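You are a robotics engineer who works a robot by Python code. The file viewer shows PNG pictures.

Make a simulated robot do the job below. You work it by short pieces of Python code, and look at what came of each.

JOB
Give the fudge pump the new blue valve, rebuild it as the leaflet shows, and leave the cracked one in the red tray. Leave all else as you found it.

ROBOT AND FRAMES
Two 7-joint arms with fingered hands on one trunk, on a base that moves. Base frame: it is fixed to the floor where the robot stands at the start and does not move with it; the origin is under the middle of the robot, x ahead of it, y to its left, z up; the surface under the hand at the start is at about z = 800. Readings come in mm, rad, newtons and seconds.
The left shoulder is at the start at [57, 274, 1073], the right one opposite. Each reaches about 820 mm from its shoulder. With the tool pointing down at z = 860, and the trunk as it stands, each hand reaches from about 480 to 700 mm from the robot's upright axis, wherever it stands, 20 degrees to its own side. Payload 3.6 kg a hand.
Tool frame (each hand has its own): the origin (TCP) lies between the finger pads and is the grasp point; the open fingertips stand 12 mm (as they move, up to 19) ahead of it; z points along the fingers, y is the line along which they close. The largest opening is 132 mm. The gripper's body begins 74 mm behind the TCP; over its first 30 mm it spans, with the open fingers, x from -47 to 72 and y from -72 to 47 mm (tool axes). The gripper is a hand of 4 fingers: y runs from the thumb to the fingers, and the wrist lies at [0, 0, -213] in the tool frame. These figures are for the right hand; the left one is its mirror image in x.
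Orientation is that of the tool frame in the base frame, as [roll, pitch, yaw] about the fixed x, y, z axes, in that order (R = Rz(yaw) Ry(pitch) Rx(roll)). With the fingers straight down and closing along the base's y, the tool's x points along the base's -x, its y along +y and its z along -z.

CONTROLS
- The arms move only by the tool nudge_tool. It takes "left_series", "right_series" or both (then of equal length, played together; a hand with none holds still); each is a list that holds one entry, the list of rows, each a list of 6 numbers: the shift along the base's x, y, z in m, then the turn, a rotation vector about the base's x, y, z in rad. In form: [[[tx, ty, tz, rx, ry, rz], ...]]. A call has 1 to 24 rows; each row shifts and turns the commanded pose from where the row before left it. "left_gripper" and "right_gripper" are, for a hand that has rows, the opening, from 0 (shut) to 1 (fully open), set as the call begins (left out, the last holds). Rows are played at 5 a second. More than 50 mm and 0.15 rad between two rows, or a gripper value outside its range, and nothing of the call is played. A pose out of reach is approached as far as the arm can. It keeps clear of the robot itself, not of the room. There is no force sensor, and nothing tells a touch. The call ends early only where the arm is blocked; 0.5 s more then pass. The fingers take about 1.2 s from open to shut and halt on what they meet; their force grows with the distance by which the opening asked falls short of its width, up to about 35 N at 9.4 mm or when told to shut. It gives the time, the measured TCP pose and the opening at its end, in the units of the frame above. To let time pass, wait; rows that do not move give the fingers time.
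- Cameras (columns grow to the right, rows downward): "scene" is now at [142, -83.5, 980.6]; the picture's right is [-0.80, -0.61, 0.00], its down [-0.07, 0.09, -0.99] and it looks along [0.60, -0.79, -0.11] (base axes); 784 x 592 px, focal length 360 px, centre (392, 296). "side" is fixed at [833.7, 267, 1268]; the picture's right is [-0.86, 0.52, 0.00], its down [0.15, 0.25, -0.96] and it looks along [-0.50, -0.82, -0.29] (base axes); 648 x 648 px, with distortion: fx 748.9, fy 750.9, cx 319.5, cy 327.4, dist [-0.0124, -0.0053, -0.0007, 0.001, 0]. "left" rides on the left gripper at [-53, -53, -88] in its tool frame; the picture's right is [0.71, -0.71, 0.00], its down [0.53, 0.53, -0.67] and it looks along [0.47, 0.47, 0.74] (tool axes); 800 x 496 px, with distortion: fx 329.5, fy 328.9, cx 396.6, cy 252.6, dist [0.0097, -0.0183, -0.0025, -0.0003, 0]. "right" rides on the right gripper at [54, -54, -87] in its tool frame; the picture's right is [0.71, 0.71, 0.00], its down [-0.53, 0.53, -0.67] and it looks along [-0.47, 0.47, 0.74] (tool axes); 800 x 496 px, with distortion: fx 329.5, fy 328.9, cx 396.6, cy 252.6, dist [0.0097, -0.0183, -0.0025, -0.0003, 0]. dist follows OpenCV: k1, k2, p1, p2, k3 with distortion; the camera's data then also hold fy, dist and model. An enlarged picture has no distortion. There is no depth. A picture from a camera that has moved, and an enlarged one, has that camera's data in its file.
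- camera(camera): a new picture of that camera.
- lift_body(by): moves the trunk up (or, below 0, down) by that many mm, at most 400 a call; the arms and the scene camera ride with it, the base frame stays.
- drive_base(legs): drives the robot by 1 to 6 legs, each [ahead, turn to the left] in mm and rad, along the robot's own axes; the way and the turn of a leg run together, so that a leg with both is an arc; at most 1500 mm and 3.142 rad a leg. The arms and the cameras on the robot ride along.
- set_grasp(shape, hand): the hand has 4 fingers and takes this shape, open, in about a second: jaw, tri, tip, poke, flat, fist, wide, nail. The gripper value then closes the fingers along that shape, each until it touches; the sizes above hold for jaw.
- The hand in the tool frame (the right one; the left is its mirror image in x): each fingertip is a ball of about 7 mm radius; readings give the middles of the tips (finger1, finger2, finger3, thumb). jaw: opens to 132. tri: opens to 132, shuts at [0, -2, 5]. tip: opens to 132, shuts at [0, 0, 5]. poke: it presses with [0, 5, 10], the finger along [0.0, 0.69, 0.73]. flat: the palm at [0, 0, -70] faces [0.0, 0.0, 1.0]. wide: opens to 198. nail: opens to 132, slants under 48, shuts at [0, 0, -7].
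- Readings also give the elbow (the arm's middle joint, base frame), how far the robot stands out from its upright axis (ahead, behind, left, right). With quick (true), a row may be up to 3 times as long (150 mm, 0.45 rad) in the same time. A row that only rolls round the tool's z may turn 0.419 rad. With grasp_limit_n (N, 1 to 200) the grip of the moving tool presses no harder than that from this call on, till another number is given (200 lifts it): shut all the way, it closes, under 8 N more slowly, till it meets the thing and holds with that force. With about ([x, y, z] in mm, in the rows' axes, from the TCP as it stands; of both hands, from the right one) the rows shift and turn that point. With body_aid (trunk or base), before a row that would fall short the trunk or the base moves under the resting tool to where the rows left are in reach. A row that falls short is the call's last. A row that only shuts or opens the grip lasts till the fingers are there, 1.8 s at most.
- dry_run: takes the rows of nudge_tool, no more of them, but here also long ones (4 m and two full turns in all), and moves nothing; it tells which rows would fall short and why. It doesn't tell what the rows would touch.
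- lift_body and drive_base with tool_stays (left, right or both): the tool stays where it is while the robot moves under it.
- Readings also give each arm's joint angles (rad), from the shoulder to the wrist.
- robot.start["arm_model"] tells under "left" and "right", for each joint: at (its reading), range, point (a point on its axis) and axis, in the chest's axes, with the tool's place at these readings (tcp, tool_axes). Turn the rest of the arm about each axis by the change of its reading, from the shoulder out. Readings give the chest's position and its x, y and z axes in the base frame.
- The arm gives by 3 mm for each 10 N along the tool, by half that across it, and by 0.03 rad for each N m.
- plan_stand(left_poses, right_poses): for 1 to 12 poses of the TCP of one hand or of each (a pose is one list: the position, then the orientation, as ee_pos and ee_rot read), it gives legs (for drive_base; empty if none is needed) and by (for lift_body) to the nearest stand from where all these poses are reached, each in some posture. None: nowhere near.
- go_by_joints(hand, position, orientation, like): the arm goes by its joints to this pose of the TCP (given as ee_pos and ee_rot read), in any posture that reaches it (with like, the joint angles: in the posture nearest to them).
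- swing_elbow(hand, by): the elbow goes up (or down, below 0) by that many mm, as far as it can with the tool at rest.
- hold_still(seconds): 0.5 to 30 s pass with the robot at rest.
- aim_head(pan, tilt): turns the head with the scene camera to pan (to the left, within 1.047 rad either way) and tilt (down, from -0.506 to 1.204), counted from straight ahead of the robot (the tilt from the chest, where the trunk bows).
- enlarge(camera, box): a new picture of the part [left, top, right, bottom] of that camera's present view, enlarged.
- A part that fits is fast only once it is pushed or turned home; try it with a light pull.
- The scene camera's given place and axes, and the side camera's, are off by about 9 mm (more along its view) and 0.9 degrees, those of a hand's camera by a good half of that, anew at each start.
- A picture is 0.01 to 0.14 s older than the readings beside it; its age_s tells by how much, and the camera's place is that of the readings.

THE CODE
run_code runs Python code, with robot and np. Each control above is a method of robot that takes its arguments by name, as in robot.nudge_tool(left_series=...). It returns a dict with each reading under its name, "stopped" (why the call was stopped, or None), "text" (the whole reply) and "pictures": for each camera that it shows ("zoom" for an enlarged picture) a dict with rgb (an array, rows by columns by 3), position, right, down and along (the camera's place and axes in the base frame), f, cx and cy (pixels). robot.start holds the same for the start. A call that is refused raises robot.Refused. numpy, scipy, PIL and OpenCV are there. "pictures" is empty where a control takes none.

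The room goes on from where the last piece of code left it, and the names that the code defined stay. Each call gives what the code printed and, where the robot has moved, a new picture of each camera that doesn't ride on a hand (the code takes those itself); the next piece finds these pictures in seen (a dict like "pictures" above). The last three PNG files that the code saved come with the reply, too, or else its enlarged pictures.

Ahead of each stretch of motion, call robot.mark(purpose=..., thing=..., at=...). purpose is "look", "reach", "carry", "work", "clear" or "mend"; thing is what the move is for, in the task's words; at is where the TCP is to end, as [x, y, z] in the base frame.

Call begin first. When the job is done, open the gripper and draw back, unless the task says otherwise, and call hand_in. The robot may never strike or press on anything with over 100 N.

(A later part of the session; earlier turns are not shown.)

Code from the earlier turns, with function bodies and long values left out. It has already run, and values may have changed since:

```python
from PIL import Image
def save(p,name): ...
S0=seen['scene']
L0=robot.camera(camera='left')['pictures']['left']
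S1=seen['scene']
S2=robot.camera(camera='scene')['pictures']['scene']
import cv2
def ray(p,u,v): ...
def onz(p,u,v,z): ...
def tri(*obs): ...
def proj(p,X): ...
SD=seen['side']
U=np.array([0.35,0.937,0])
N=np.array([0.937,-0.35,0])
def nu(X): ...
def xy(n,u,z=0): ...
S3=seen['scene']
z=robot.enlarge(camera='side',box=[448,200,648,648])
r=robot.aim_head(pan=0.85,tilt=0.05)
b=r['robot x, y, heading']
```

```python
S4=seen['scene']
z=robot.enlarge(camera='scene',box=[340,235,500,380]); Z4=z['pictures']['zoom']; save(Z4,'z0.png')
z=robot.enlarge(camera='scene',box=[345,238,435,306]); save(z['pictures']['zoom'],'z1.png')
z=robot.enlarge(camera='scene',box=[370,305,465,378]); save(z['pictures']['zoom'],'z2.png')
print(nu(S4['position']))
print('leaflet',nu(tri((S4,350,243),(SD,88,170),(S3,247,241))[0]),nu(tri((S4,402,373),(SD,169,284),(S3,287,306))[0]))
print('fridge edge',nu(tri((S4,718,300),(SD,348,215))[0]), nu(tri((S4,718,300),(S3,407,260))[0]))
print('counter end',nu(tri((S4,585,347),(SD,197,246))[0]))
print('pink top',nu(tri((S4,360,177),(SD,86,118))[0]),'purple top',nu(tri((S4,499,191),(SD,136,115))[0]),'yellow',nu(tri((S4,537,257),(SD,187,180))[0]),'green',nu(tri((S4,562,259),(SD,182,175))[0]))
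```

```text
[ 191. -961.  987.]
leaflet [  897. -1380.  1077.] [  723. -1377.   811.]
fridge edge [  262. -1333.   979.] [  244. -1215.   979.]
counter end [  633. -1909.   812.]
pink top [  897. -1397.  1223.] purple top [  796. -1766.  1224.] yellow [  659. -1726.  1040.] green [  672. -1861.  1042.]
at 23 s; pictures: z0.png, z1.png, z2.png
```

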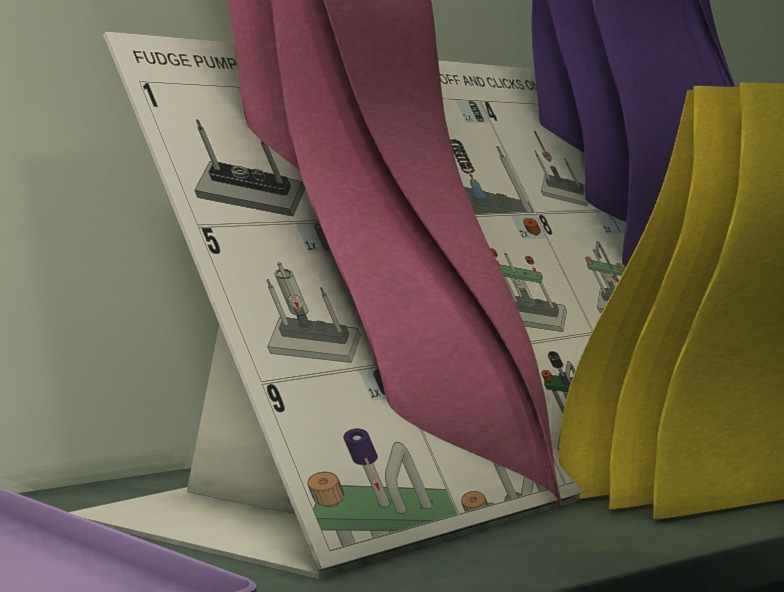

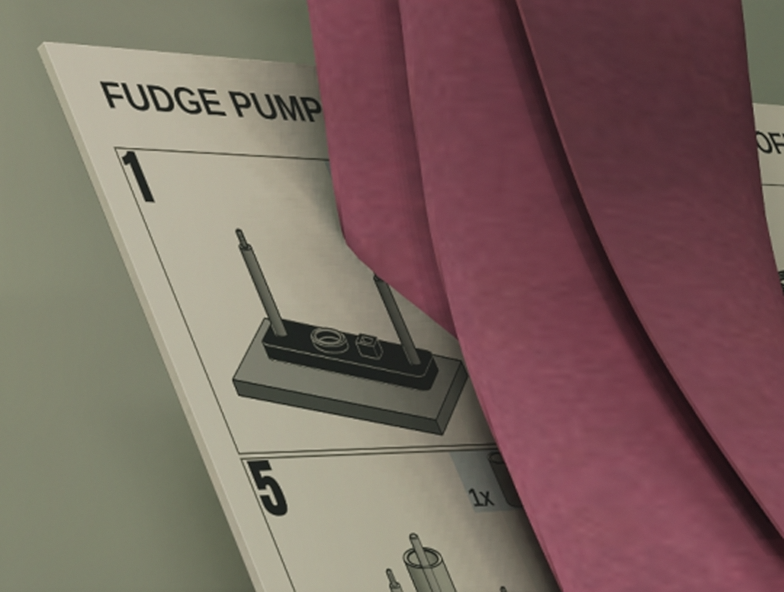

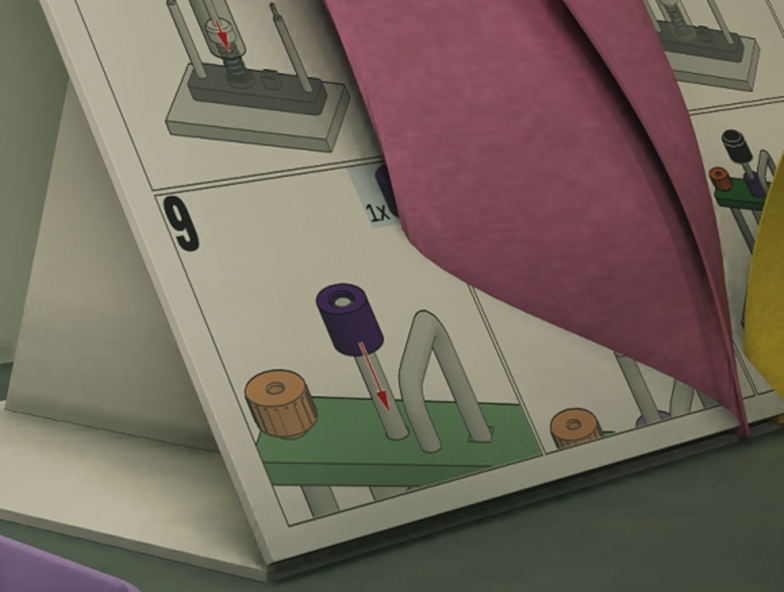

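```python
from scipy.spatial.transform import Rotation as Ro, Slerp
from scipy.optimize import least_squares
ST=dict(r)
def upd(r):
    for k,v in r.items():
        if k not in('pictures',): ST[k]=v
    return r
def state(): 
    return upd(robot.camera(camera='side'))
def pose(h): return np.array(ST[h+'_ee_pos'],float),Ro.from_euler('xyz',ST[h+'_ee_rot']).as_matrix()
AM=robot.start['arm_model']
def fk(h,q,chest=None):
    m=AM[h];R=np.eye(3);t=np.zeros(3);pts=[]
    for i in range(7):
        a=np.array(m['axis'][i]);p=np.array(m['point'][i])
        pts.append(R@p+t)
        Ri=Ro.from_rotvec(a/np.linalg.norm(a)*(q[i]-m['at'][i])).as_matrix()
        t=R@(p-Ri@p)+t;R=R@Ri
    P=R@np.array(m['tcp'])+t;T=R@np.array(m['tool_axes']).T
    cp,C=chest if chest is not None else (np.array(ST['chest position']),np.array(ST['chest axes']).T)
    return C@P+cp,C@T,[C@p+cp for p in pts]
def ik(h,P,R,q0,chest=None,w=0.02):
    rg=np.array(AM[h]['range']);q0=np.clip(q0,rg[:,0]+.011,rg[:,1]-.011)
    def f(q):
        p,T,_=fk(h,q,chest)
        return np.r_[(p-P)/100,Ro.from_matrix(T@R.T).as_rotvec()*2,w*(q-q0)]
    s=least_squares(f,q0,bounds=(rg[:,0]+.01,rg[:,1]-.01))
    e=f(s.x);return s.x,np.linalg.norm(e[:3])*100,np.linalg.norm(e[3:6])/2
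def mkrows(P0,R0,wps,step=40,rstep=0.12):
    rows=[]
    for w in wps:
        P1,R1=np.array(w[0],float),w[1] if w[1] is not None else R0
        st=w[2] if len(w)>2 else step
        rv=Ro.from_matrix(R1@R0.T).as_rotvec();d=P1-P0
        n=int(max(1,np.ceil(np.linalg.norm(d)/st-1e-6),np.ceil(np.linalg.norm(rv)/rstep-1e-6)))
        rows+=[list(d/n/1000)+list(rv/n)]*n
        P0,R0=P1,R1
    return [[float(x) for x in r_] for r_ in rows]
def brief(h=None):
    for hh in ([h] if h else ['left','right']):
        print(hh,'pos',ST[hh+'_ee_pos'],'rot',ST[hh+'_ee_rot'],'open',ST[hh+'_opening'],'q',ST[hh+'_joint angles'])
    if ST.get('stopped'):print('STOPPED',ST['stopped'])
def play(h,rows,grip=None,**kw):
    for i in range(0,len(rows),24):
        a={h+'_series':[rows[i:i+24]]}
        if grip is not None and i==0:a[h+'_gripper']=float(grip)
        r=upd(robot.nudge_tool(**a,**kw))
        if r['stopped']:print(r['text']);break
    return r
def move(h,wps,grip=None,step=40,rstep=0.12,**kw):
    P0,R0=pose(h);r=play(h,mkrows(P0,R0,wps,step,rstep),grip,**kw);brief(h);return r
def dry(h,wps,step=40,rstep=0.12):
    P0,R0=pose(h);rows=mkrows(P0,R0,wps,4000,3)
    r=robot.dry_run(**{h+'_series':[rows]});print(r['text'])
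state();brief()
p,T,pts=fk('left',ST['left_joint angles']);print(p,pose('left')[0])
def nuv(n,u,z): return N*n+U*u+np.array([0,0,z])
cd=nuv(0.89,-0.12,-0.42);cd/=np.linalg.norm(cd)
a=nuv(0,-1,-0.3);a-=cd*(a@cd);a/=np.linalg.norm(a)
tz=0.744*cd+0.668*a;tz/=np.linalg.norm(tz);e=(0.744*tz-cd);e-=tz*(e@tz);e/=np.linalg.norm(e)
g=np.cross(tz,e)
tx=(-e+g)/2**.5;ty=np.cross(tz,tx)
Rl=np.c_[tx,ty,tz];print(Rl@np.array([.47,.47,.74]),cd)
cam=nuv(430,-1560,1130);Pl=cam-Rl@np.array([-53,-53,-88]);print(nu(Pl),nu(Pl-213*tz))
P0,R0=pose('left');print('rot',np.linalg.norm(Ro.from_matrix(Rl@R0.T).as_rotvec()))
q=np.array(ST['left_joint angles'])
Rm=Slerp([0,1],Ro.from_matrix([R0,Rl]))
wps=[(nuv(110,-1190,1050),R0),(nuv(470,-1230,1070),Rm(0.4).as_matrix()),(Pl,Rl)]
rows=mkrows(P0,R0,wps);P,R=P0.copy(),R0.copy()
for r_ in rows:
    P=P+np.array(r_[:3])*1000;R=Ro.from_rotvec(r_[3:]).as_matrix()@R
    q,ep,er=ik('left',P,R,q);pts=fk('left',q)[2]
    print(nu(P),q,round(ep,1),round(er,2),'elbow',nu(pts[3]),'wrist',nu(pts[5]),'cam',nu(P+R@[-53,-53,-88]))
dry('left',wps)
```

```text
left pos [-372.4, -1183.5, 1047.7] rot [-3.139, 0.0, 1.295] open 131.5 q [1.983, 0.257, -1.038, 1.194, -1.356, 1.864, -0.147]
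right pos [-637.1, -999.1, 1013.3] rot [-3.141, -0.001, 1.295] open 131.9 q [0.96, 1.712, -0.302, 2.217, -1.065, 1.866, 2.498]
[ -373.14 -1182.83  1047.96] [ -372.4 -1183.5  1047.7]
[ 0.79 -0.43 -0.42] [ 0.8  -0.43 -0.42]
[  533. -1578.  1080.] [  422. -1422.  1175.]
rot 1.1159119559018975
[   88. -1215.  1049.] [ 1.95  0.35 -1.01  1.39 -1.32  1.87 -0.04] 0.0 0.0 elbow [  356. -1153.  1170.] wrist [   88. -1215.  1262.] cam [   39. -1272.  1137.]
[  110. -1191.  1050.] [ 1.92  0.43 -0.99  1.55 -1.27  1.87  0.05] 0.0 0.0 elbow [  382. -1154.  1169.] wrist [  111. -1190.  1263.] cam [   62. -1248.  1138.]
[  146. -1195.  1052.] [ 1.89  0.52 -0.98  1.65 -1.28  1.9   0.04] 0.0 0.0 elbow [  412. -1152.  1170.] wrist [  141. -1187.  1265.] cam [   95. -1248.  1141.]
[  182. -1199.  1054.] [ 1.87  0.61 -0.97  1.73 -1.29  1.92  0.02] 0.0 0.0 elbow [  442. -1147.  1170.] wrist [  171. -1184.  1266.] cam [  129. -1249.  1143.]
[  218. -1203.  1056.] [ 1.84  0.7  -0.96  1.8  -1.3   1.95 -0.02] 0.0 0.0 elbow [  471. -1140.  1170.] wrist [  201. -1180.  1267.] cam [  162. -1250.  1145.]
[  254. -1207.  1058.] [ 1.82  0.8  -0.95  1.87 -1.32  1.97 -0.07] 0.0 0.0 elbow [  500. -1129.  1169.] wrist [  232. -1177.  1268.] cam [  195. -1251.  1147.]
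[  290. -1211.  1060.] [ 1.79  0.89 -0.93  1.92 -1.34  1.99 -0.13] 0.0 0.0 elbow [  527. -1116.  1167.] wrist [  262. -1173.  1268.] cam [  229. -1251.  1149.]
[  326. -1215.  1062.] [ 1.76  0.99 -0.92  1.97 -1.37  2.   -0.2 ] 0.0 0.0 elbow [  554. -1099.  1166.] wrist [  292. -1170.  1267.] cam [  262. -1252.  1151.]
[  362. -1219.  1064.] [ 1.73  1.09 -0.91  2.01 -1.41  2.   -0.29] 0.0 0.0 elbow [  579. -1079.  1164.] wrist [  323. -1167.  1267.] cam [  296. -1253.  1152.]
[  398. -1223.  1066.] [ 1.7   1.19 -0.89  2.03 -1.45  1.99 -0.39] 0.0 0.0 elbow [  602. -1058.  1162.] wrist [  354. -1164.  1266.] cam [  329. -1253.  1154.]
[  434. -1227.  1068.] [ 1.66  1.29 -0.88  2.05 -1.5   1.97 -0.49] 0.0 0.0 elbow [  622. -1034.  1159.] wrist [  384. -1161.  1264.] cam [  363. -1254.  1155.]
[  470. -1231.  1070.] [ 1.62  1.39 -0.87  2.06 -1.55  1.93 -0.6 ] 0.0 0.0 elbow [  640. -1008.  1157.] wrist [  415. -1158.  1262.] cam [  396. -1255.  1156.]
[  477. -1269.  1071.] [ 1.63  1.33 -0.92  1.97 -1.69  1.9  -0.68] 0.0 0.0 elbow [  631. -1023.  1154.] wrist [  414. -1185.  1256.] cam [  399. -1288.  1154.]
[  484. -1308.  1072.] [ 1.63  1.28 -0.96  1.88 -1.82  1.85 -0.74] 0.0 0.0 elbow [  622. -1038.  1151.] wrist [  413. -1212.  1249.] cam [  402. -1321.  1153.]
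[  491. -1346.  1073.] [ 1.64  1.22 -1.01  1.78 -1.94  1.79 -0.81] 0.0 0.0 elbow [  612. -1052.  1148.] wrist [  413. -1241.  1241.] cam [  406. -1355.  1151.]
[  498. -1385.  1075.] [ 1.65  1.16 -1.05  1.68 -2.05  1.72 -0.86] 0.0 0.0 elbow [  600. -1067.  1144.] wrist [  413. -1269.  1232.] cam [  409. -1389.  1148.]
[  505. -1423.  1076.] [ 1.66  1.1  -1.1   1.55 -2.16  1.64 -0.92] 0.0 0.0 elbow [  587. -1081.  1141.] wrist [  414. -1298.  1222.] cam [  413. -1423.  1145.]
[  512. -1462.  1077.] [ 1.66  1.03 -1.13  1.42 -2.25  1.54 -0.96] 0.0 0.0 elbow [  571. -1096.  1137.] wrist [  415. -1328.  1211.] cam [  417. -1457.  1142.]
[  519. -1500.  1078.] [ 1.67  0.95 -1.17  1.25 -2.33  1.43 -1.  ] 0.0 0.0 elbow [  551. -1112.  1132.] wrist [  417. -1359.  1200.] cam [  421. -1491.  1138.]
[  526. -1539.  1079.] [ 1.68  0.86 -1.2   1.06 -2.4   1.3  -1.04] 0.0 0.0 elbow [  526. -1128.  1128.] wrist [  419. -1390.  1188.] cam [  426. -1526.  1134.]
[  533. -1578.  1080.] [ 1.7   0.73 -1.23  0.79 -2.46  1.13 -1.1 ] 0.0 0.0 elbow [  490. -1146.  1122.] wrist [  422. -1422.  1175.] cam [  430. -1561.  1130.]
every row is in reach
left fingertips at the last pose, as now bent (base frame): [[-86.0, -1704.0, 1131.0], [11.0, -1670.0, 1117.0], [-17.0, -1631.0, 1025.0], [-113.0, -1665.0, 1040.0]]
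at 23 s; pictures: scene, side
```

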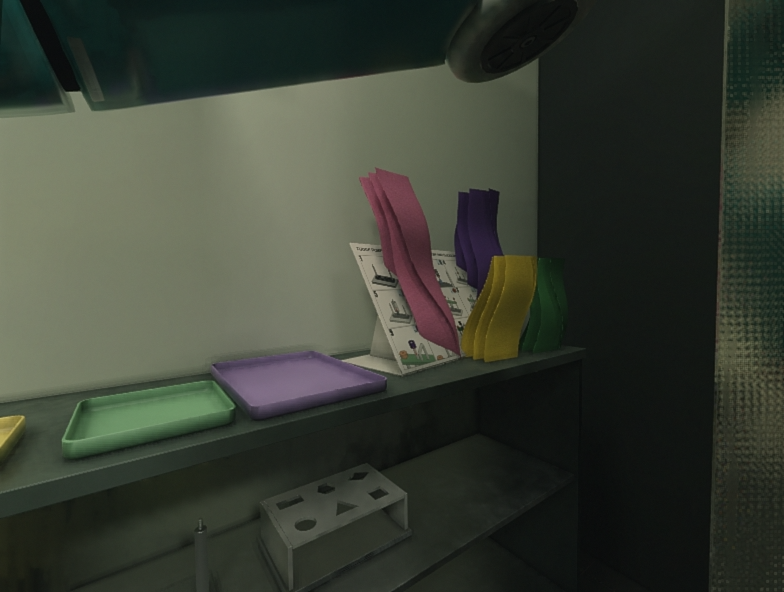

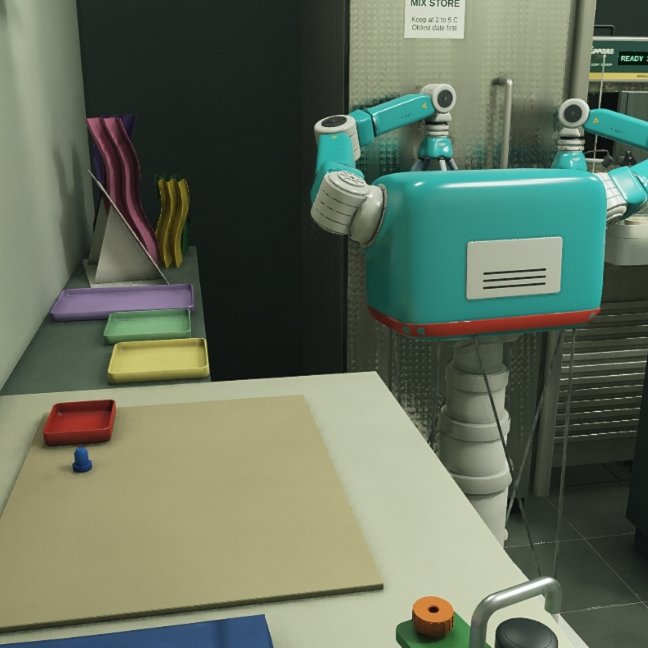

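```python
robot.mark(purpose="look",thing="leaflet",at=list(map(float,Pl)))
LSTART=pose('left')
move('left',wps,step=35)
L1=robot.camera(camera='left')['pictures']['left'];save(L1,'l.png')
```

```text
left pos [-53.5, -1663.2, 1078.5] rot [2.272, 0.815, 0.819] open 131.5 q [1.782, 0.737, -1.454, 0.78, -2.309, 1.08, -1.023]
at 28 s; pictures: scene, side, l.png
```

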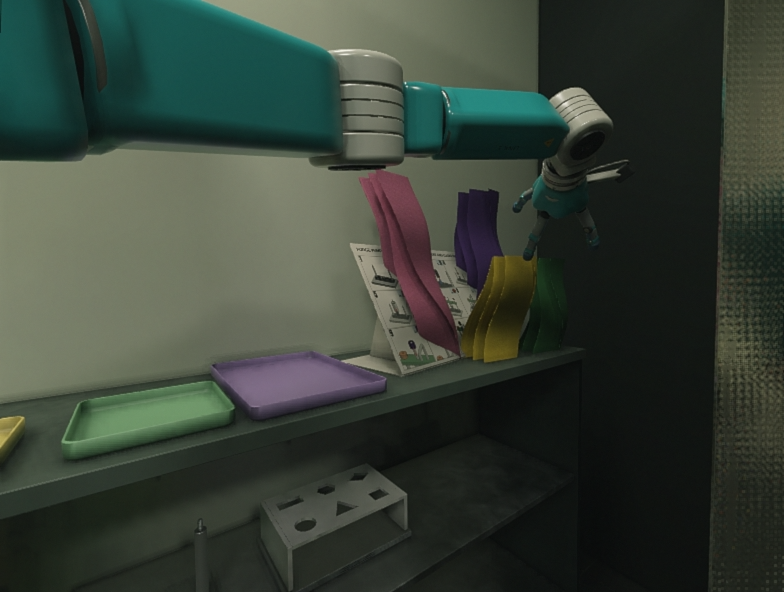

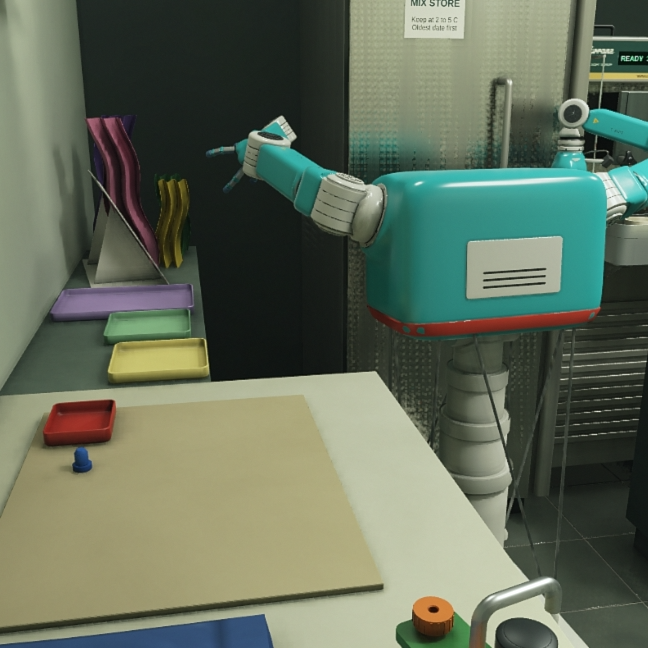

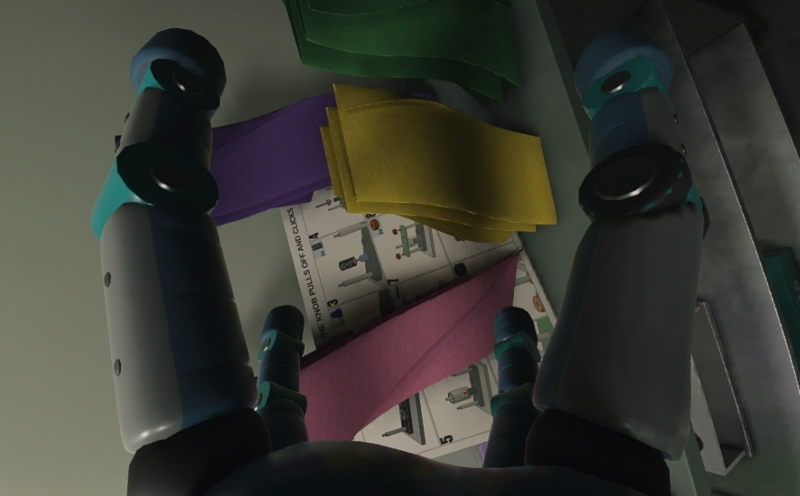

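```python
def zoom(cam,box,name=None):
    p=robot.enlarge(camera=cam,box=[int(b) for b in box])['pictures']['zoom']
    if name:save(p,name)
    return p
def rect(p,O,ex,ey,W,H,s):
    xs,ys=np.meshgrid(np.arange(int(W*s))/s,np.arange(int(H*s))/s)
    X=O+xs[...,None]*ex+ys[...,None]*ey-p['position']
    z=X@p['along'];u=p['cx']+p['f']*(X@p['right'])/z;v=p['cy']+p.get('fy',p['f'])*(X@p['down'])/z
    return cv2.remap(np.asarray(p['rgb']).astype('uint8'),u.astype('f4'),v.astype('f4'),cv2.INTER_CUBIC)
def bright(a,g=1.6): return np.clip(a.astype(float)*g,0,255).astype('uint8')
O=nuv(905,-1350,1090);ex=-U/np.linalg.norm(U);ey=nuv(723-897,0,811-1077);ey/=np.linalg.norm(ey)
za=zoom('left',[265,180,445,360]);zb=zoom('left',[380,200,560,340]);zc=zoom('left',[340,340,520,470])
for nm,zz in(('z0.png',za),('z1.png',zb),('z2.png',zc)):
    Image.fromarray(bright(cv2.resize(np.rot90(zz['rgb'],-1).astype('uint8'),None,fx=1.6,fy=1.6,interpolation=cv2.INTER_CUBIC))).save(nm)
```

```text
at 28 s; pictures: z0.png, z1.png, z2.png
```

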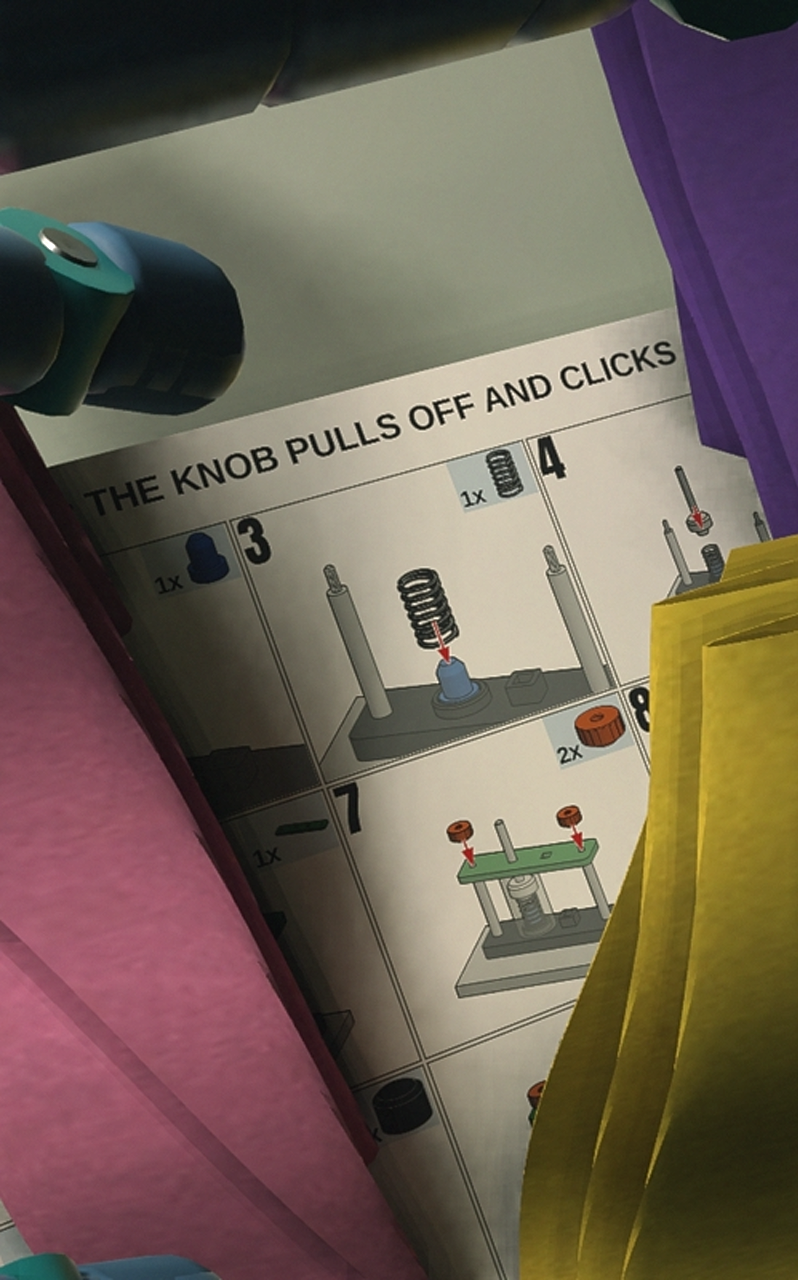

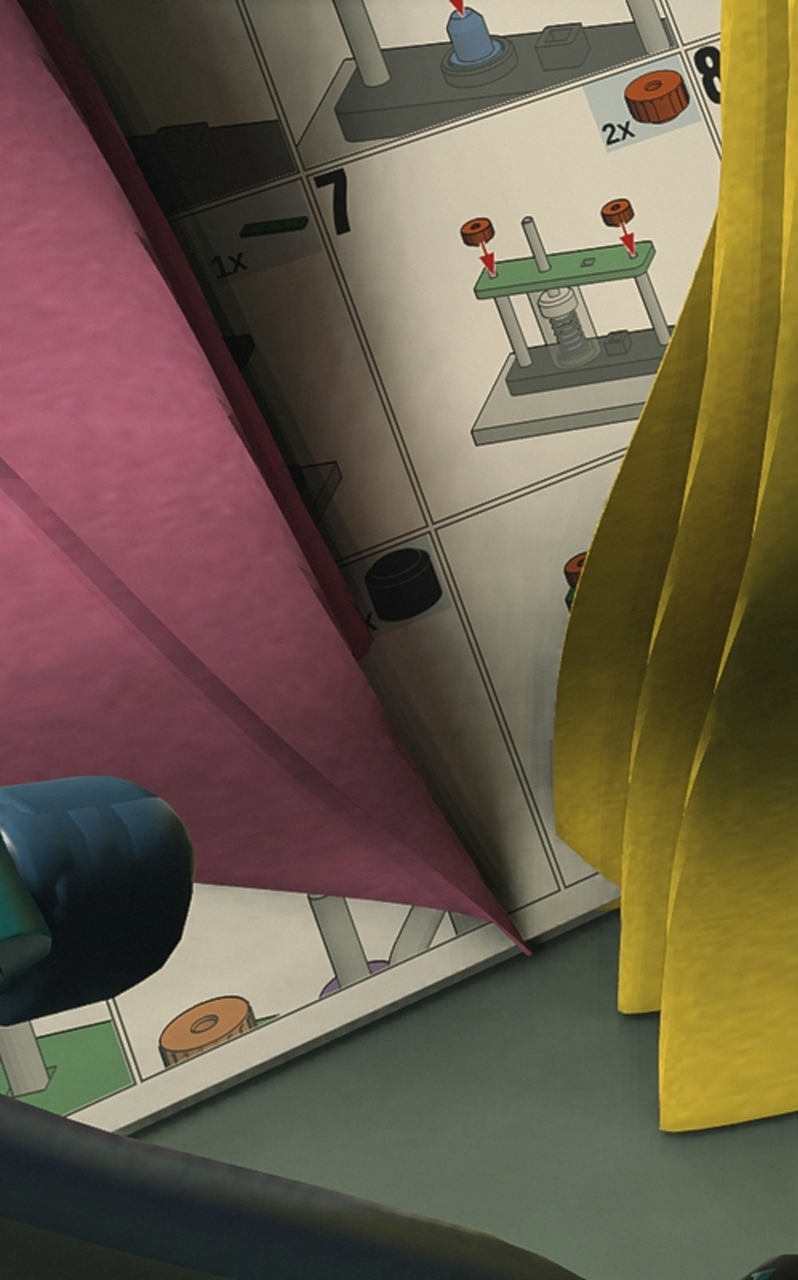

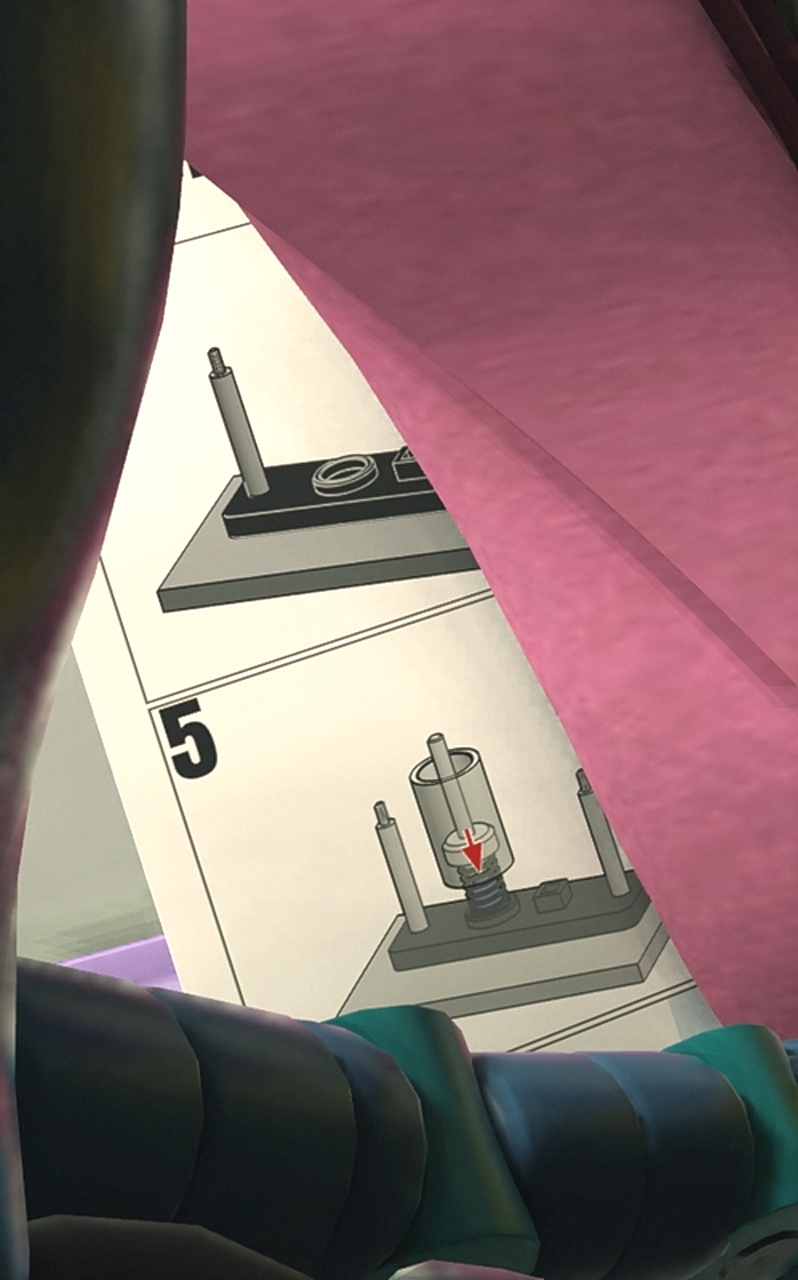

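```python
zz=zoom('scene',[432,250,482,325]);Image.fromarray(bright(cv2.resize(zz['rgb'].astype('uint8'),None,fx=1.5,fy=1.5,interpolation=cv2.INTER_CUBIC),1.4)).save('z0.png')
print(zz['rgb'].shape)
zz=zoom('left',[285,310,345,380]);Image.fromarray(bright(np.rot90(zz['rgb'],-1),3)).save('z1.png')
print(nu(tri((L1,519,253),(S4,459,357))[0]))
for uv in[(305,352),(352,438),(322,345),(283,208)]:
    o,d=ray(L1,*uv);nn=np.cross(ex,ey);print(uv,nu(o+d*((nuv(897,-1380,1077)-o)@nn)/(d@nn)))
```

```text
(592, 784, 3)
[  754. -1570.   805.]
(305, 352) [  897. -1518.  1076.]
(352, 438) [  877. -1399.  1046.]
(322, 345) [  883. -1521.  1054.]
(283, 208) [  887. -1716.  1062.]
at 28 s; pictures: z0.png, z1.png
```

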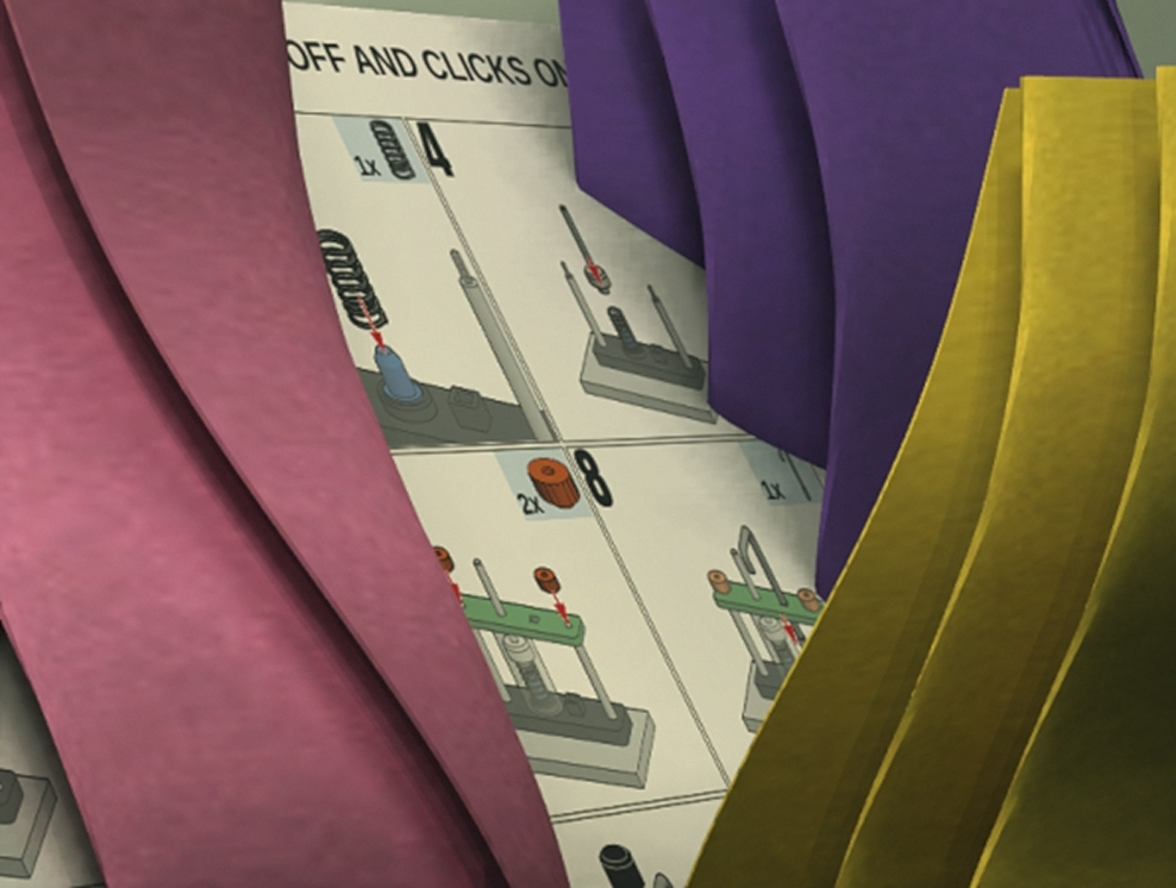

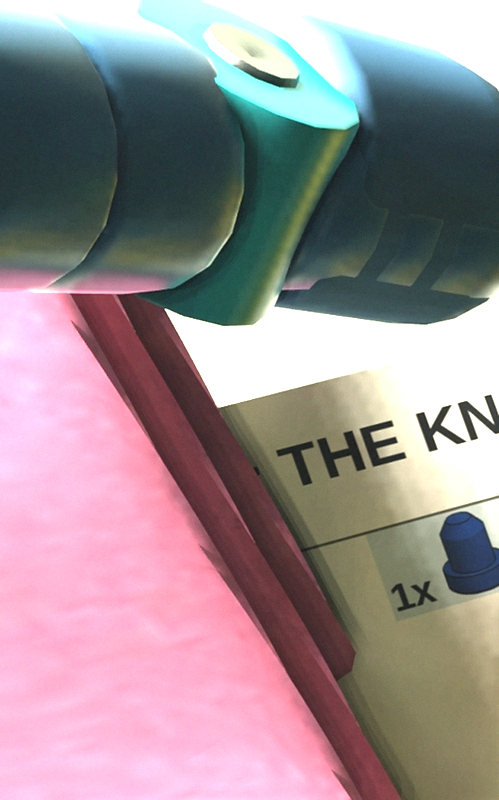

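```python
print('door',nu(onz(S0,200,532,0)),nu(onz(S0,100,590,0)))
Pm=nuv(500,-1390,1090);Rmm=Rm(0.85).as_matrix()
robot.mark(purpose="look",thing="leaflet",at=list(map(float,Pm)))
move('left',[(Pm,Rmm)],step=35)
L2=robot.camera(camera='left')['pictures']['left'];save(L2,'l.png')
c=proj(L2,nuv(885,-1480,1060));print(c)
zz=zoom('left',[c[0]-70,c[1]-70,c[0]+70,c[1]+70]);Image.fromarray(bright(np.rot90(zz['rgb'],-1),1.5)).save('z1.png')
c=proj(L2,nuv(770,-1600,880));print(c)
zz=zoom('left',[c[0]-80,c[1]-80,c[0]+80,c[1]+80]);Image.fromarray(bright(np.rot90(zz['rgb'],-1),1.5)).save('z2.png')
```

```text
door [635. 924.   0.] [ 420. 1007.    0.]
left pos [-17.6, -1477.9, 1092.8] rot [2.46, 0.72, 0.947] open 131.5 q [1.841, 1.243, -1.367, 1.794, -2.135, 1.56, -0.731]
[263.97 249.56]
[372.73 114.69]
at 30 s; pictures: scene, side, l.png, z1.png, z2.png
```

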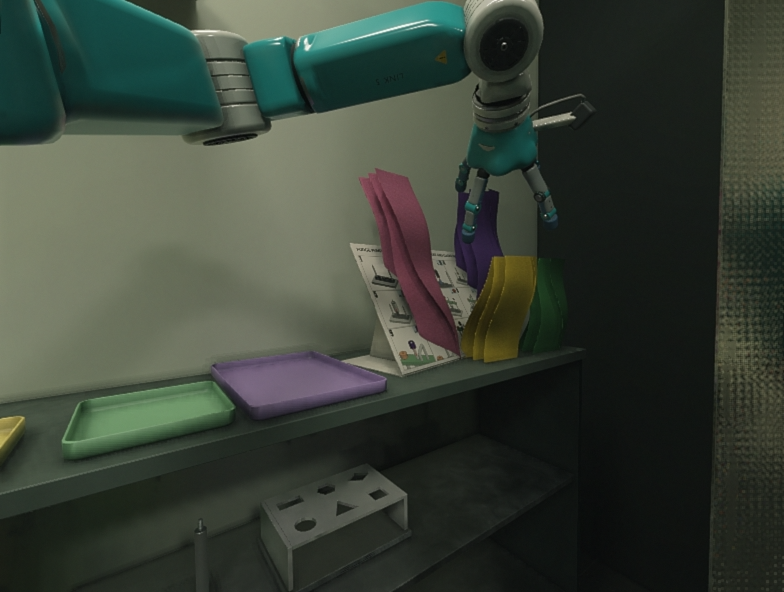

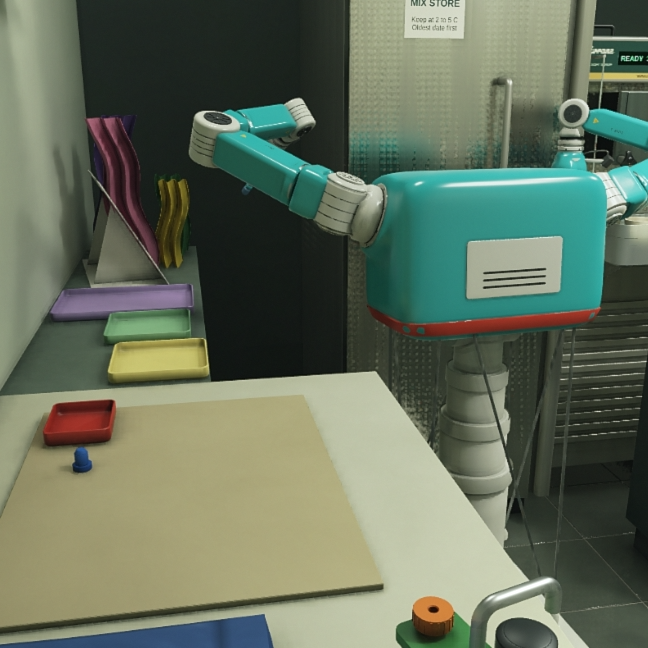

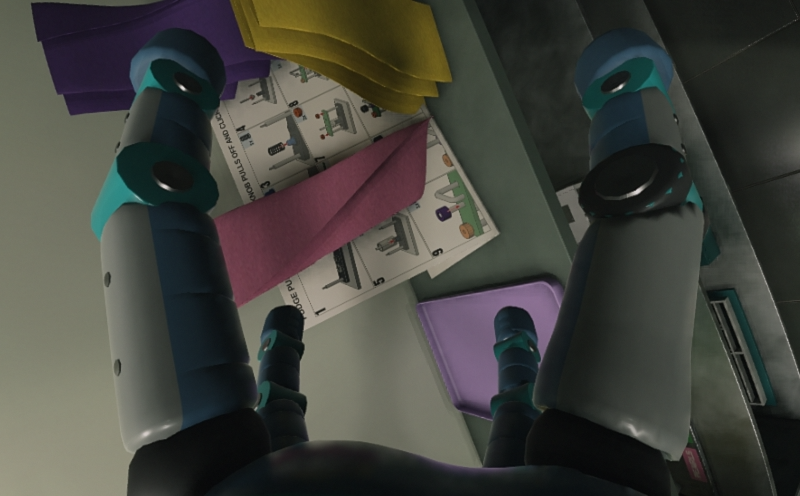

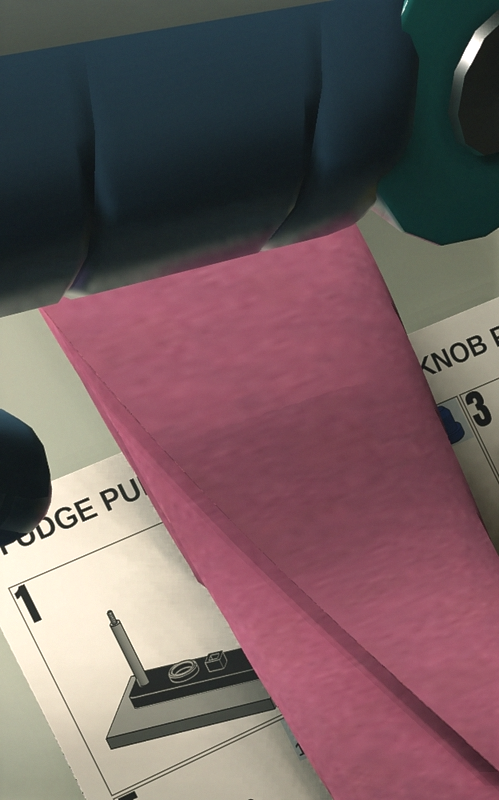

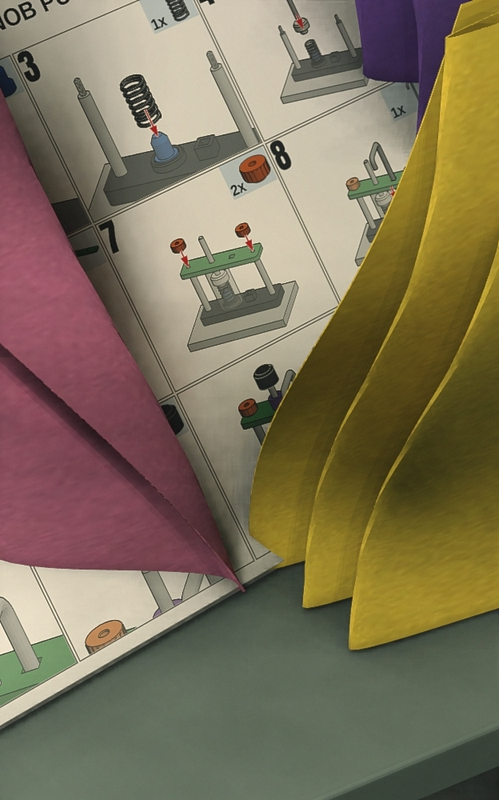

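```python
print('nutL',tri((S0,362,215),(S1,126,365)))
print('nutR',tri((S0,500,215),(S1,288,356),(SD,433,607)))
print('knob',tri((S0,409.5,169),(S1,189,315),(SD,526,632)))
print('valve',tri((S2,369,338),(S1,616,390),(SD,82,461)))
print('tray',tri((S2,415,328),(S1,683,386),(SD,81,414)))
for nm,uv in [('mat FL',(383,585)),('mat FR',(304,395)),('mat BL',(0,622)),('valve',(82,468)),('tray',(79,425))]: print(nm,onz(SD,*uv,806))
for uv in[(283,150),(440,200),(258,186),(430,250)]: 
    print(uv,[nu(onz(robot.camera(camera='right')['pictures']['right'],*uv,0)) if 0 else None])
# shelf fronts from S3
print('low shelf',nu(onz(S3,205,592,100)),nu(onz(S3,348,422,100)))
def chest_at(x,y,hd,dz=0):
    C=Ro.from_euler('z',hd).as_matrix()
    return (np.array([x,y,0])+C@np.array([16.4,3,1047.7+dz]),C@np.array(robot.start['chest axes']).T)
def Rd(yaw): return Ro.from_euler('xyz',[np.pi,0,np.pi+yaw]).as_matrix()
pts={'nutL':[555,70,930],'nutLhi':[555,70,1030],'rodhi':[550,25,1060],'seat':[550,25,845],'nutR':[545,-60,930],'valve':[650,-640,820],'tray':[615,-750,840],'mat1':[480,-300,820],'mat2':[400,-500,820],'mat3':[600,-330,820]}
for (x,y,hd,dz) in[(125,10,0.04,80),(130,-30,0.0,80),(130,-50,0.1,80),(130,-50,0.1,30)]:
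    ch=chest_at(x,y,hd,dz);print('stand',x,y,hd,dz,nu([x,y,0]))
    sh=ch[0]+ch[1]@np.array([37,-277,20])
    for k,P in pts.items():
        q,ep,er=ik('right',np.array(P,float),Rd(0),np.array([1.3,0.8,-0.6,1.5,-1.2,1.7,1.0]),ch,w=0.005)
        print('  ',k,q,round(ep,1),round(er,2),round(np.linalg.norm(np.array(P)+[0,0,213]-sh)))
```

```text
nutL (array([565.5,  80. , 930.2]), [0.7, 0.7])
nutR (array([543.3, -60.8, 935. ]), [3.7, 1.8, 4.6])
knob (array([548.3,  26.2, 976.8]), [4.0, 1.8, 4.8])
valve (array([ 644.7, -638.2,  822.4]), [3.2, 0.9, 2.8])
tray (array([ 613. , -766.4,  829.2]), [4.7, 2.4, 6.7])
mat FL [ 447.31 -249.38  806.  ]
mat FR [ 261.49 -728.66  806.  ]
mat BL [ 786.05 -387.1   806.  ]
valve [ 641.25 -657.64  806.  ]
tray [ 609.78 -798.82  806.  ]
(283, 150) [None]
(440, 200) [None]
(258, 186) [None]
(430, 250) [None]
low shelf [ 744. -887.  100.] [  663. -1933.   100.]
stand 125 10 0.04 80 [114.  53.   0.]
   nutL [ 1.96  0.34 -1.7   1.44 -1.19  1.21  2.99] 0.0 0.0 493
   nutLhi [ 1.98  0.4  -1.42  1.39 -1.21  1.5   2.99] 0.0 0.0 502
   rodhi [ 2.01  0.55 -1.41  1.54 -1.16  1.52  2.99] 0.0 0.0 477
   seat [ 1.18  0.26 -0.99  1.56 -2.05  1.8   2.96] 0.0 0.0 468
   nutR [ 1.18  0.49 -0.8   1.85 -1.87  2.    2.99] 0.8 0.01 408
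   valve [ 1.12  1.02 -1.    0.21 -1.6   1.4   1.  ] 0.1 0.0 605
   tray [ 1.1   1.18 -1.5   0.19 -1.06  1.26  0.81] 23.2 0.12 653
   mat1 [ 0.48  1.15 -0.56  2.24 -1.96  1.68  2.58] 0.0 0.0 312
   mat2 [ 0.66  2.   -1.29  2.17 -1.58  0.79  2.01] 0.0 0.0 336
   mat3 [ 0.78  1.1  -0.74  1.75 -1.88  1.59  2.31] 0.0 0.0 430
stand 130 -30 0.0 80 [132.  17.   0.]
   nutL [ 1.82  0.15 -1.45  1.23 -1.39  1.42  2.99] 0.0 0.0 526
   nutLhi [ 1.78  0.12 -1.03  1.17 -1.59  1.8   2.99] 0.0 0.0 535
   rodhi [ 1.97  0.36 -1.3   1.36 -1.25  1.61  2.99] 0.0 0.0 508
   seat [ 1.27  0.12 -1.04  1.39 -2.04  1.74  2.95] 0.0 0.0 499
   nutR [ 2.    0.56 -1.79  1.74 -1.21  1.1   2.99] 0.0 0.0 435
   valve [ 1.    1.13 -0.91  0.71 -1.67  1.42  1.33] 0.0 0.0 585
   tray [ 1.16  1.11 -1.45  0.19 -1.16  1.34  0.86] 10.1 0.05 626
   mat1 [ 0.59  0.98 -0.65  2.23 -2.01  1.79  2.67] 0.0 0.0 316
   mat2 [ 0.62  1.9  -1.15  2.26 -1.69  0.9   2.21] 0.0 0.0 312
   mat3 [ 0.86  0.96 -0.78  1.74 -1.93  1.65  2.38] 0.0 0.0 431
stand 130 -50 0.1 80 [139.  -1.   0.]
   nutL [ 2.02  0.21 -1.76  1.29 -1.07  1.18  2.99] 0.0 0.0 517
   nutLhi [ 2.06  0.29 -1.52  1.24 -1.11  1.45  2.99] 0.0 0.0 527
   rodhi [ 2.14  0.46 -1.58  1.42 -1.02  1.42  2.99] 0.0 0.0 498
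   seat [ 1.18  0.13 -0.94  1.45 -2.14  1.84  2.99] 0.0 0.0 489
   nutR [ 2.17  0.56 -2.01  1.8  -1.04  0.91  2.99] 0.0 0.0 421
   valve [ 0.78  1.33 -0.82  1.   -1.59  1.37  1.48] 0.0 0.0 556
   tray [ 0.88  1.3  -0.86  0.49 -1.53  1.42  1.01] 0.0 0.0 599
   mat1 [ 0.48  1.   -0.57  2.32 -2.03  1.82  2.76] 0.0 0.0 291
   mat2 [ 0.67  2.03 -1.34  2.37 -1.77  0.77  2.32] 0.0 0.0 285
   mat3 [ 0.75  1.05 -0.71  1.86 -1.92  1.64  2.48] 0.0 0.0 404
stand 130 -50 0.1 30 [139.  -1.   0.]
   nutL [ 2.05  0.26 -1.66  1.28 -1.08  1.3   2.99] 0.0 0.0 520
   nutLhi [ 2.05  0.28 -1.35  1.17 -1.18  1.62  2.99] 0.0 0.0 538
   rodhi [ 2.13  0.46 -1.42  1.34 -1.06  1.59  2.99] 0.0 0.0 513
   seat [ 1.21  0.1  -0.81  1.48 -2.15  1.98  2.99] 0.0 0.0 482
   nutR [ 2.17  0.65 -1.87  1.79 -1.04  1.08  2.99] 0.0 0.0 424
   valve [ 0.83  1.4  -0.81  1.06 -1.57  1.46  1.5 ] 0.0 0.0 548
   tray [ 0.92  1.39 -0.85  0.58 -1.54  1.51  1.06] 0.0 0.0 593
   mat1 [ 0.64  1.13 -0.59  2.37 -1.83  1.8   2.86] 0.0 0.0 276
   mat2 [ 0.83  2.16 -1.36  2.42 -1.58  0.86  2.19] 0.0 0.0 269
   mat3 [ 0.84  1.12 -0.71  1.91 -1.8   1.7   2.52] 0.0 0.0 393
at 30 s; pictures: none, as the robot has not moved
```

```python
for uv in[(413,131),(516,75),(465,211),(556,172)]: print(onz(L0,*uv,250))
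def rel(x,y,z):
    b=ST['robot x, y, heading'];return np.array([b[0],b[1],0])+Ro.from_euler('z',b[2]).apply([x,y,z])
hd=ST['robot x, y, heading'][2]
Pl2=rel(360,290,1070);print(nu(Pl2))
robot.mark(purpose="clear",thing="leaflet",at=list(map(float,Pl2)))
move('left',[(nuv(450,-1240,1075),Rm(0.3).as_matrix()),(Pl2,Rd(hd))],step=35)
robot.mark(purpose="reach",thing="fudge pump",at=[480,280,1070])
r=upd(robot.drive_base(legs=[[-800,0],[0,1.94]]))
print(r['text'])
upd(robot.aim_head(pan=0.0,tilt=0.35));
```

```text
[185.93  93.37 250.  ]
[ 108.88 -176.9   250.  ]
[-124.07  152.89  250.  ]
[-202.92 -121.45  250.  ]
[  421. -1155.  1070.]
left pos [-9.7, -1226.8, 1068.6] rot [3.141, -0.006, 1.301] open 131.5 q [1.892, 1.466, -1.168, 2.026, -0.998, 1.82, -0.494]
time: 42.0
left_ee_pos: [372.9, 219.9, 1069.2]
left_ee_rot: [3.141, -0.005, -3.089]
left_opening: 131.5
left_shape: jaw
left_fingertips: [[-73.8, -0.5, 5.3], [0.6, 72.7, 4.6], [73.4, -0.2, 5.0], [0.5, -72.4, 5.2]]
left_joint angles: [1.89, 1.47, -1.166, 2.023, -1.0, 1.822, -0.501]
left_elbow: [207.3, 442.4, 1196.4]
right_ee_pos: [354.3, -446.1, 1011.6]
right_ee_rot: [3.142, -0.002, -3.094]
right_opening: 131.9
right_shape: jaw
right_fingertips: [[72.2, 0.2, 4.6], [0.5, 72.6, 5.2], [-72.1, -0.3, 4.2], [0.1, -73.2, 5.0]]
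right_joint angles: [0.967, 1.703, -0.307, 2.22, -1.068, 1.868, 2.508]
right_elbow: [179.6, -659.5, 1129.1]
trunk travel left (down, up): [-325.0, 350.0]
robot x, y, heading: [29.5, -90.9, 0.047]
stands out: [438.0, 260.0, 590.0, 645.0]
chest position: [46.3, -90.4, 1047.3]
chest axes: [[0.9958, 0.0479, -0.0782], [-0.0481, 0.9988, 0.0001], [0.0781, 0.0037, 0.9969]]
head pan, tilt: [0.85, 0.051]
at 44 s; pictures: scene, side
```

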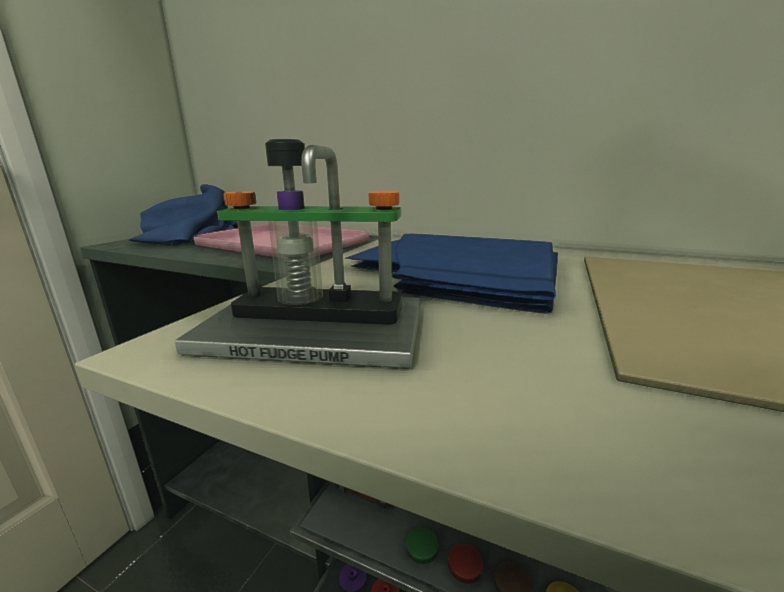

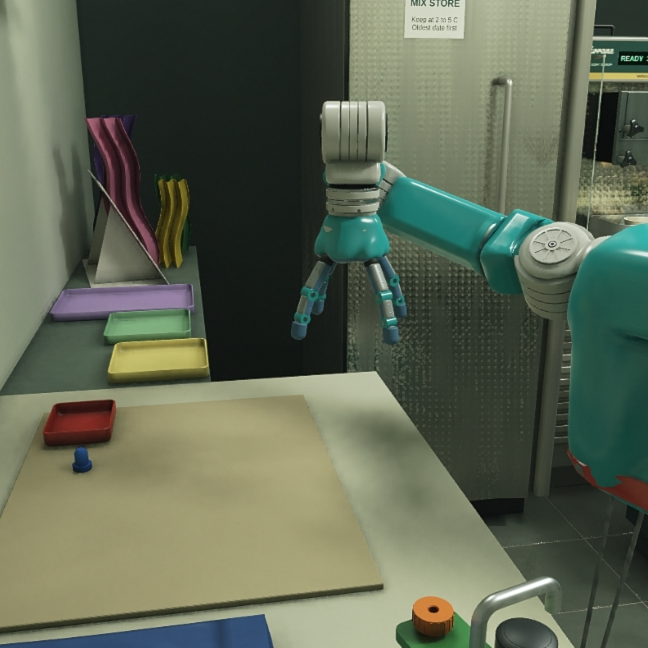

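```python
S5=seen['scene'];Z5=zoom('scene',[170,125,430,375],'z0.png')
for z_ in(850,880): print(z_,[(onz(SD,*uv,z_)).round(0) for uv in[(612,495),(640,510),(570,462)]])
print('edge',nu(onz(S5,76,364,800)),nu(onz(S5,500,505,800)))
print('nutL',tri((S0,362,215),(S1,126,365),(S5,240,193)))
print('nutR',tri((S0,500,215),(S1,288,356),(S5,384,193)))
print('knob',tri((S0,409.5,169),(S1,189,315),(S5,285,141)))
for (x,y,hd,dz) in[(122,-75,0.2,60)]:
    ch=chest_at(x,y,hd,dz)
    sh=ch[0]+ch[1]@np.array([37,-277,20])
    for k,P in pts.items():
        q,ep,er=ik('right',np.array(P,float),Rd(np.pi),np.array([1.5,0.8,-1.0,1.5,-1.4,1.6,0]),ch,w=0.005)
        print('  ',k,q,round(ep,1),round(er,2),round(np.linalg.norm(np.array(P)+[0,0,213]-sh)))
```

```text
850 [array([ 171., -200.,  850.]), array([ 173., -163.,  850.]), array([ 148., -279.,  850.])]
880 [array([ 219., -166.,  880.]), array([ 220., -132.,  880.]), array([ 198., -240.,  880.])]
edge [364. 343. 800.] [367.   1. 800.]
nutL (array([556.8,  78.1, 931. ]), [0.8, 1.1, 0.6])
nutR (array([547.1, -59.2, 932.5]), [1.3, 2.0, 1.2])
knob (array([553.1,  29. , 975.3]), [1.4, 2.1, 0.7])
   nutL [ 1.67  0.25 -1.22  1.29 -1.58  1.62 -0.01] 0.0 0.0 518
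   nutLhi [ 1.84  0.28 -1.13  1.21 -1.46  1.76 -0.04] 0.0 0.0 531
   rodhi [ 1.83  0.42 -1.09  1.39 -1.4   1.81  0.02] 0.0 0.0 502
   seat [ 1.49  0.35 -1.3   1.48 -1.71  1.52  0.05] 0.0 0.0 484
   nutR [ 1.52  0.65 -1.17  1.82 -1.57  1.65  0.1 ] 0.0 0.0 417
   valve [ 0.83  1.58 -1.13  1.21 -1.33  1.21 -1.57] 0.0 0.0 528
   tray [ 0.72  1.59 -1.05  0.86 -1.21  1.29 -1.97] 0.0 0.0 572
   mat1 [ 1.01  1.38 -1.21  2.42 -1.84  1.35 -0.08] 0.0 0.0 268
   mat2 [ 0.97  2.17 -1.67  2.48 -1.8   0.78 -0.77] 0.0 0.0 255
   mat3 [ 1.07  1.33 -1.19  1.98 -1.69  1.33 -0.49] 0.0 0.0 381
at 44 s; pictures: z0.png
```

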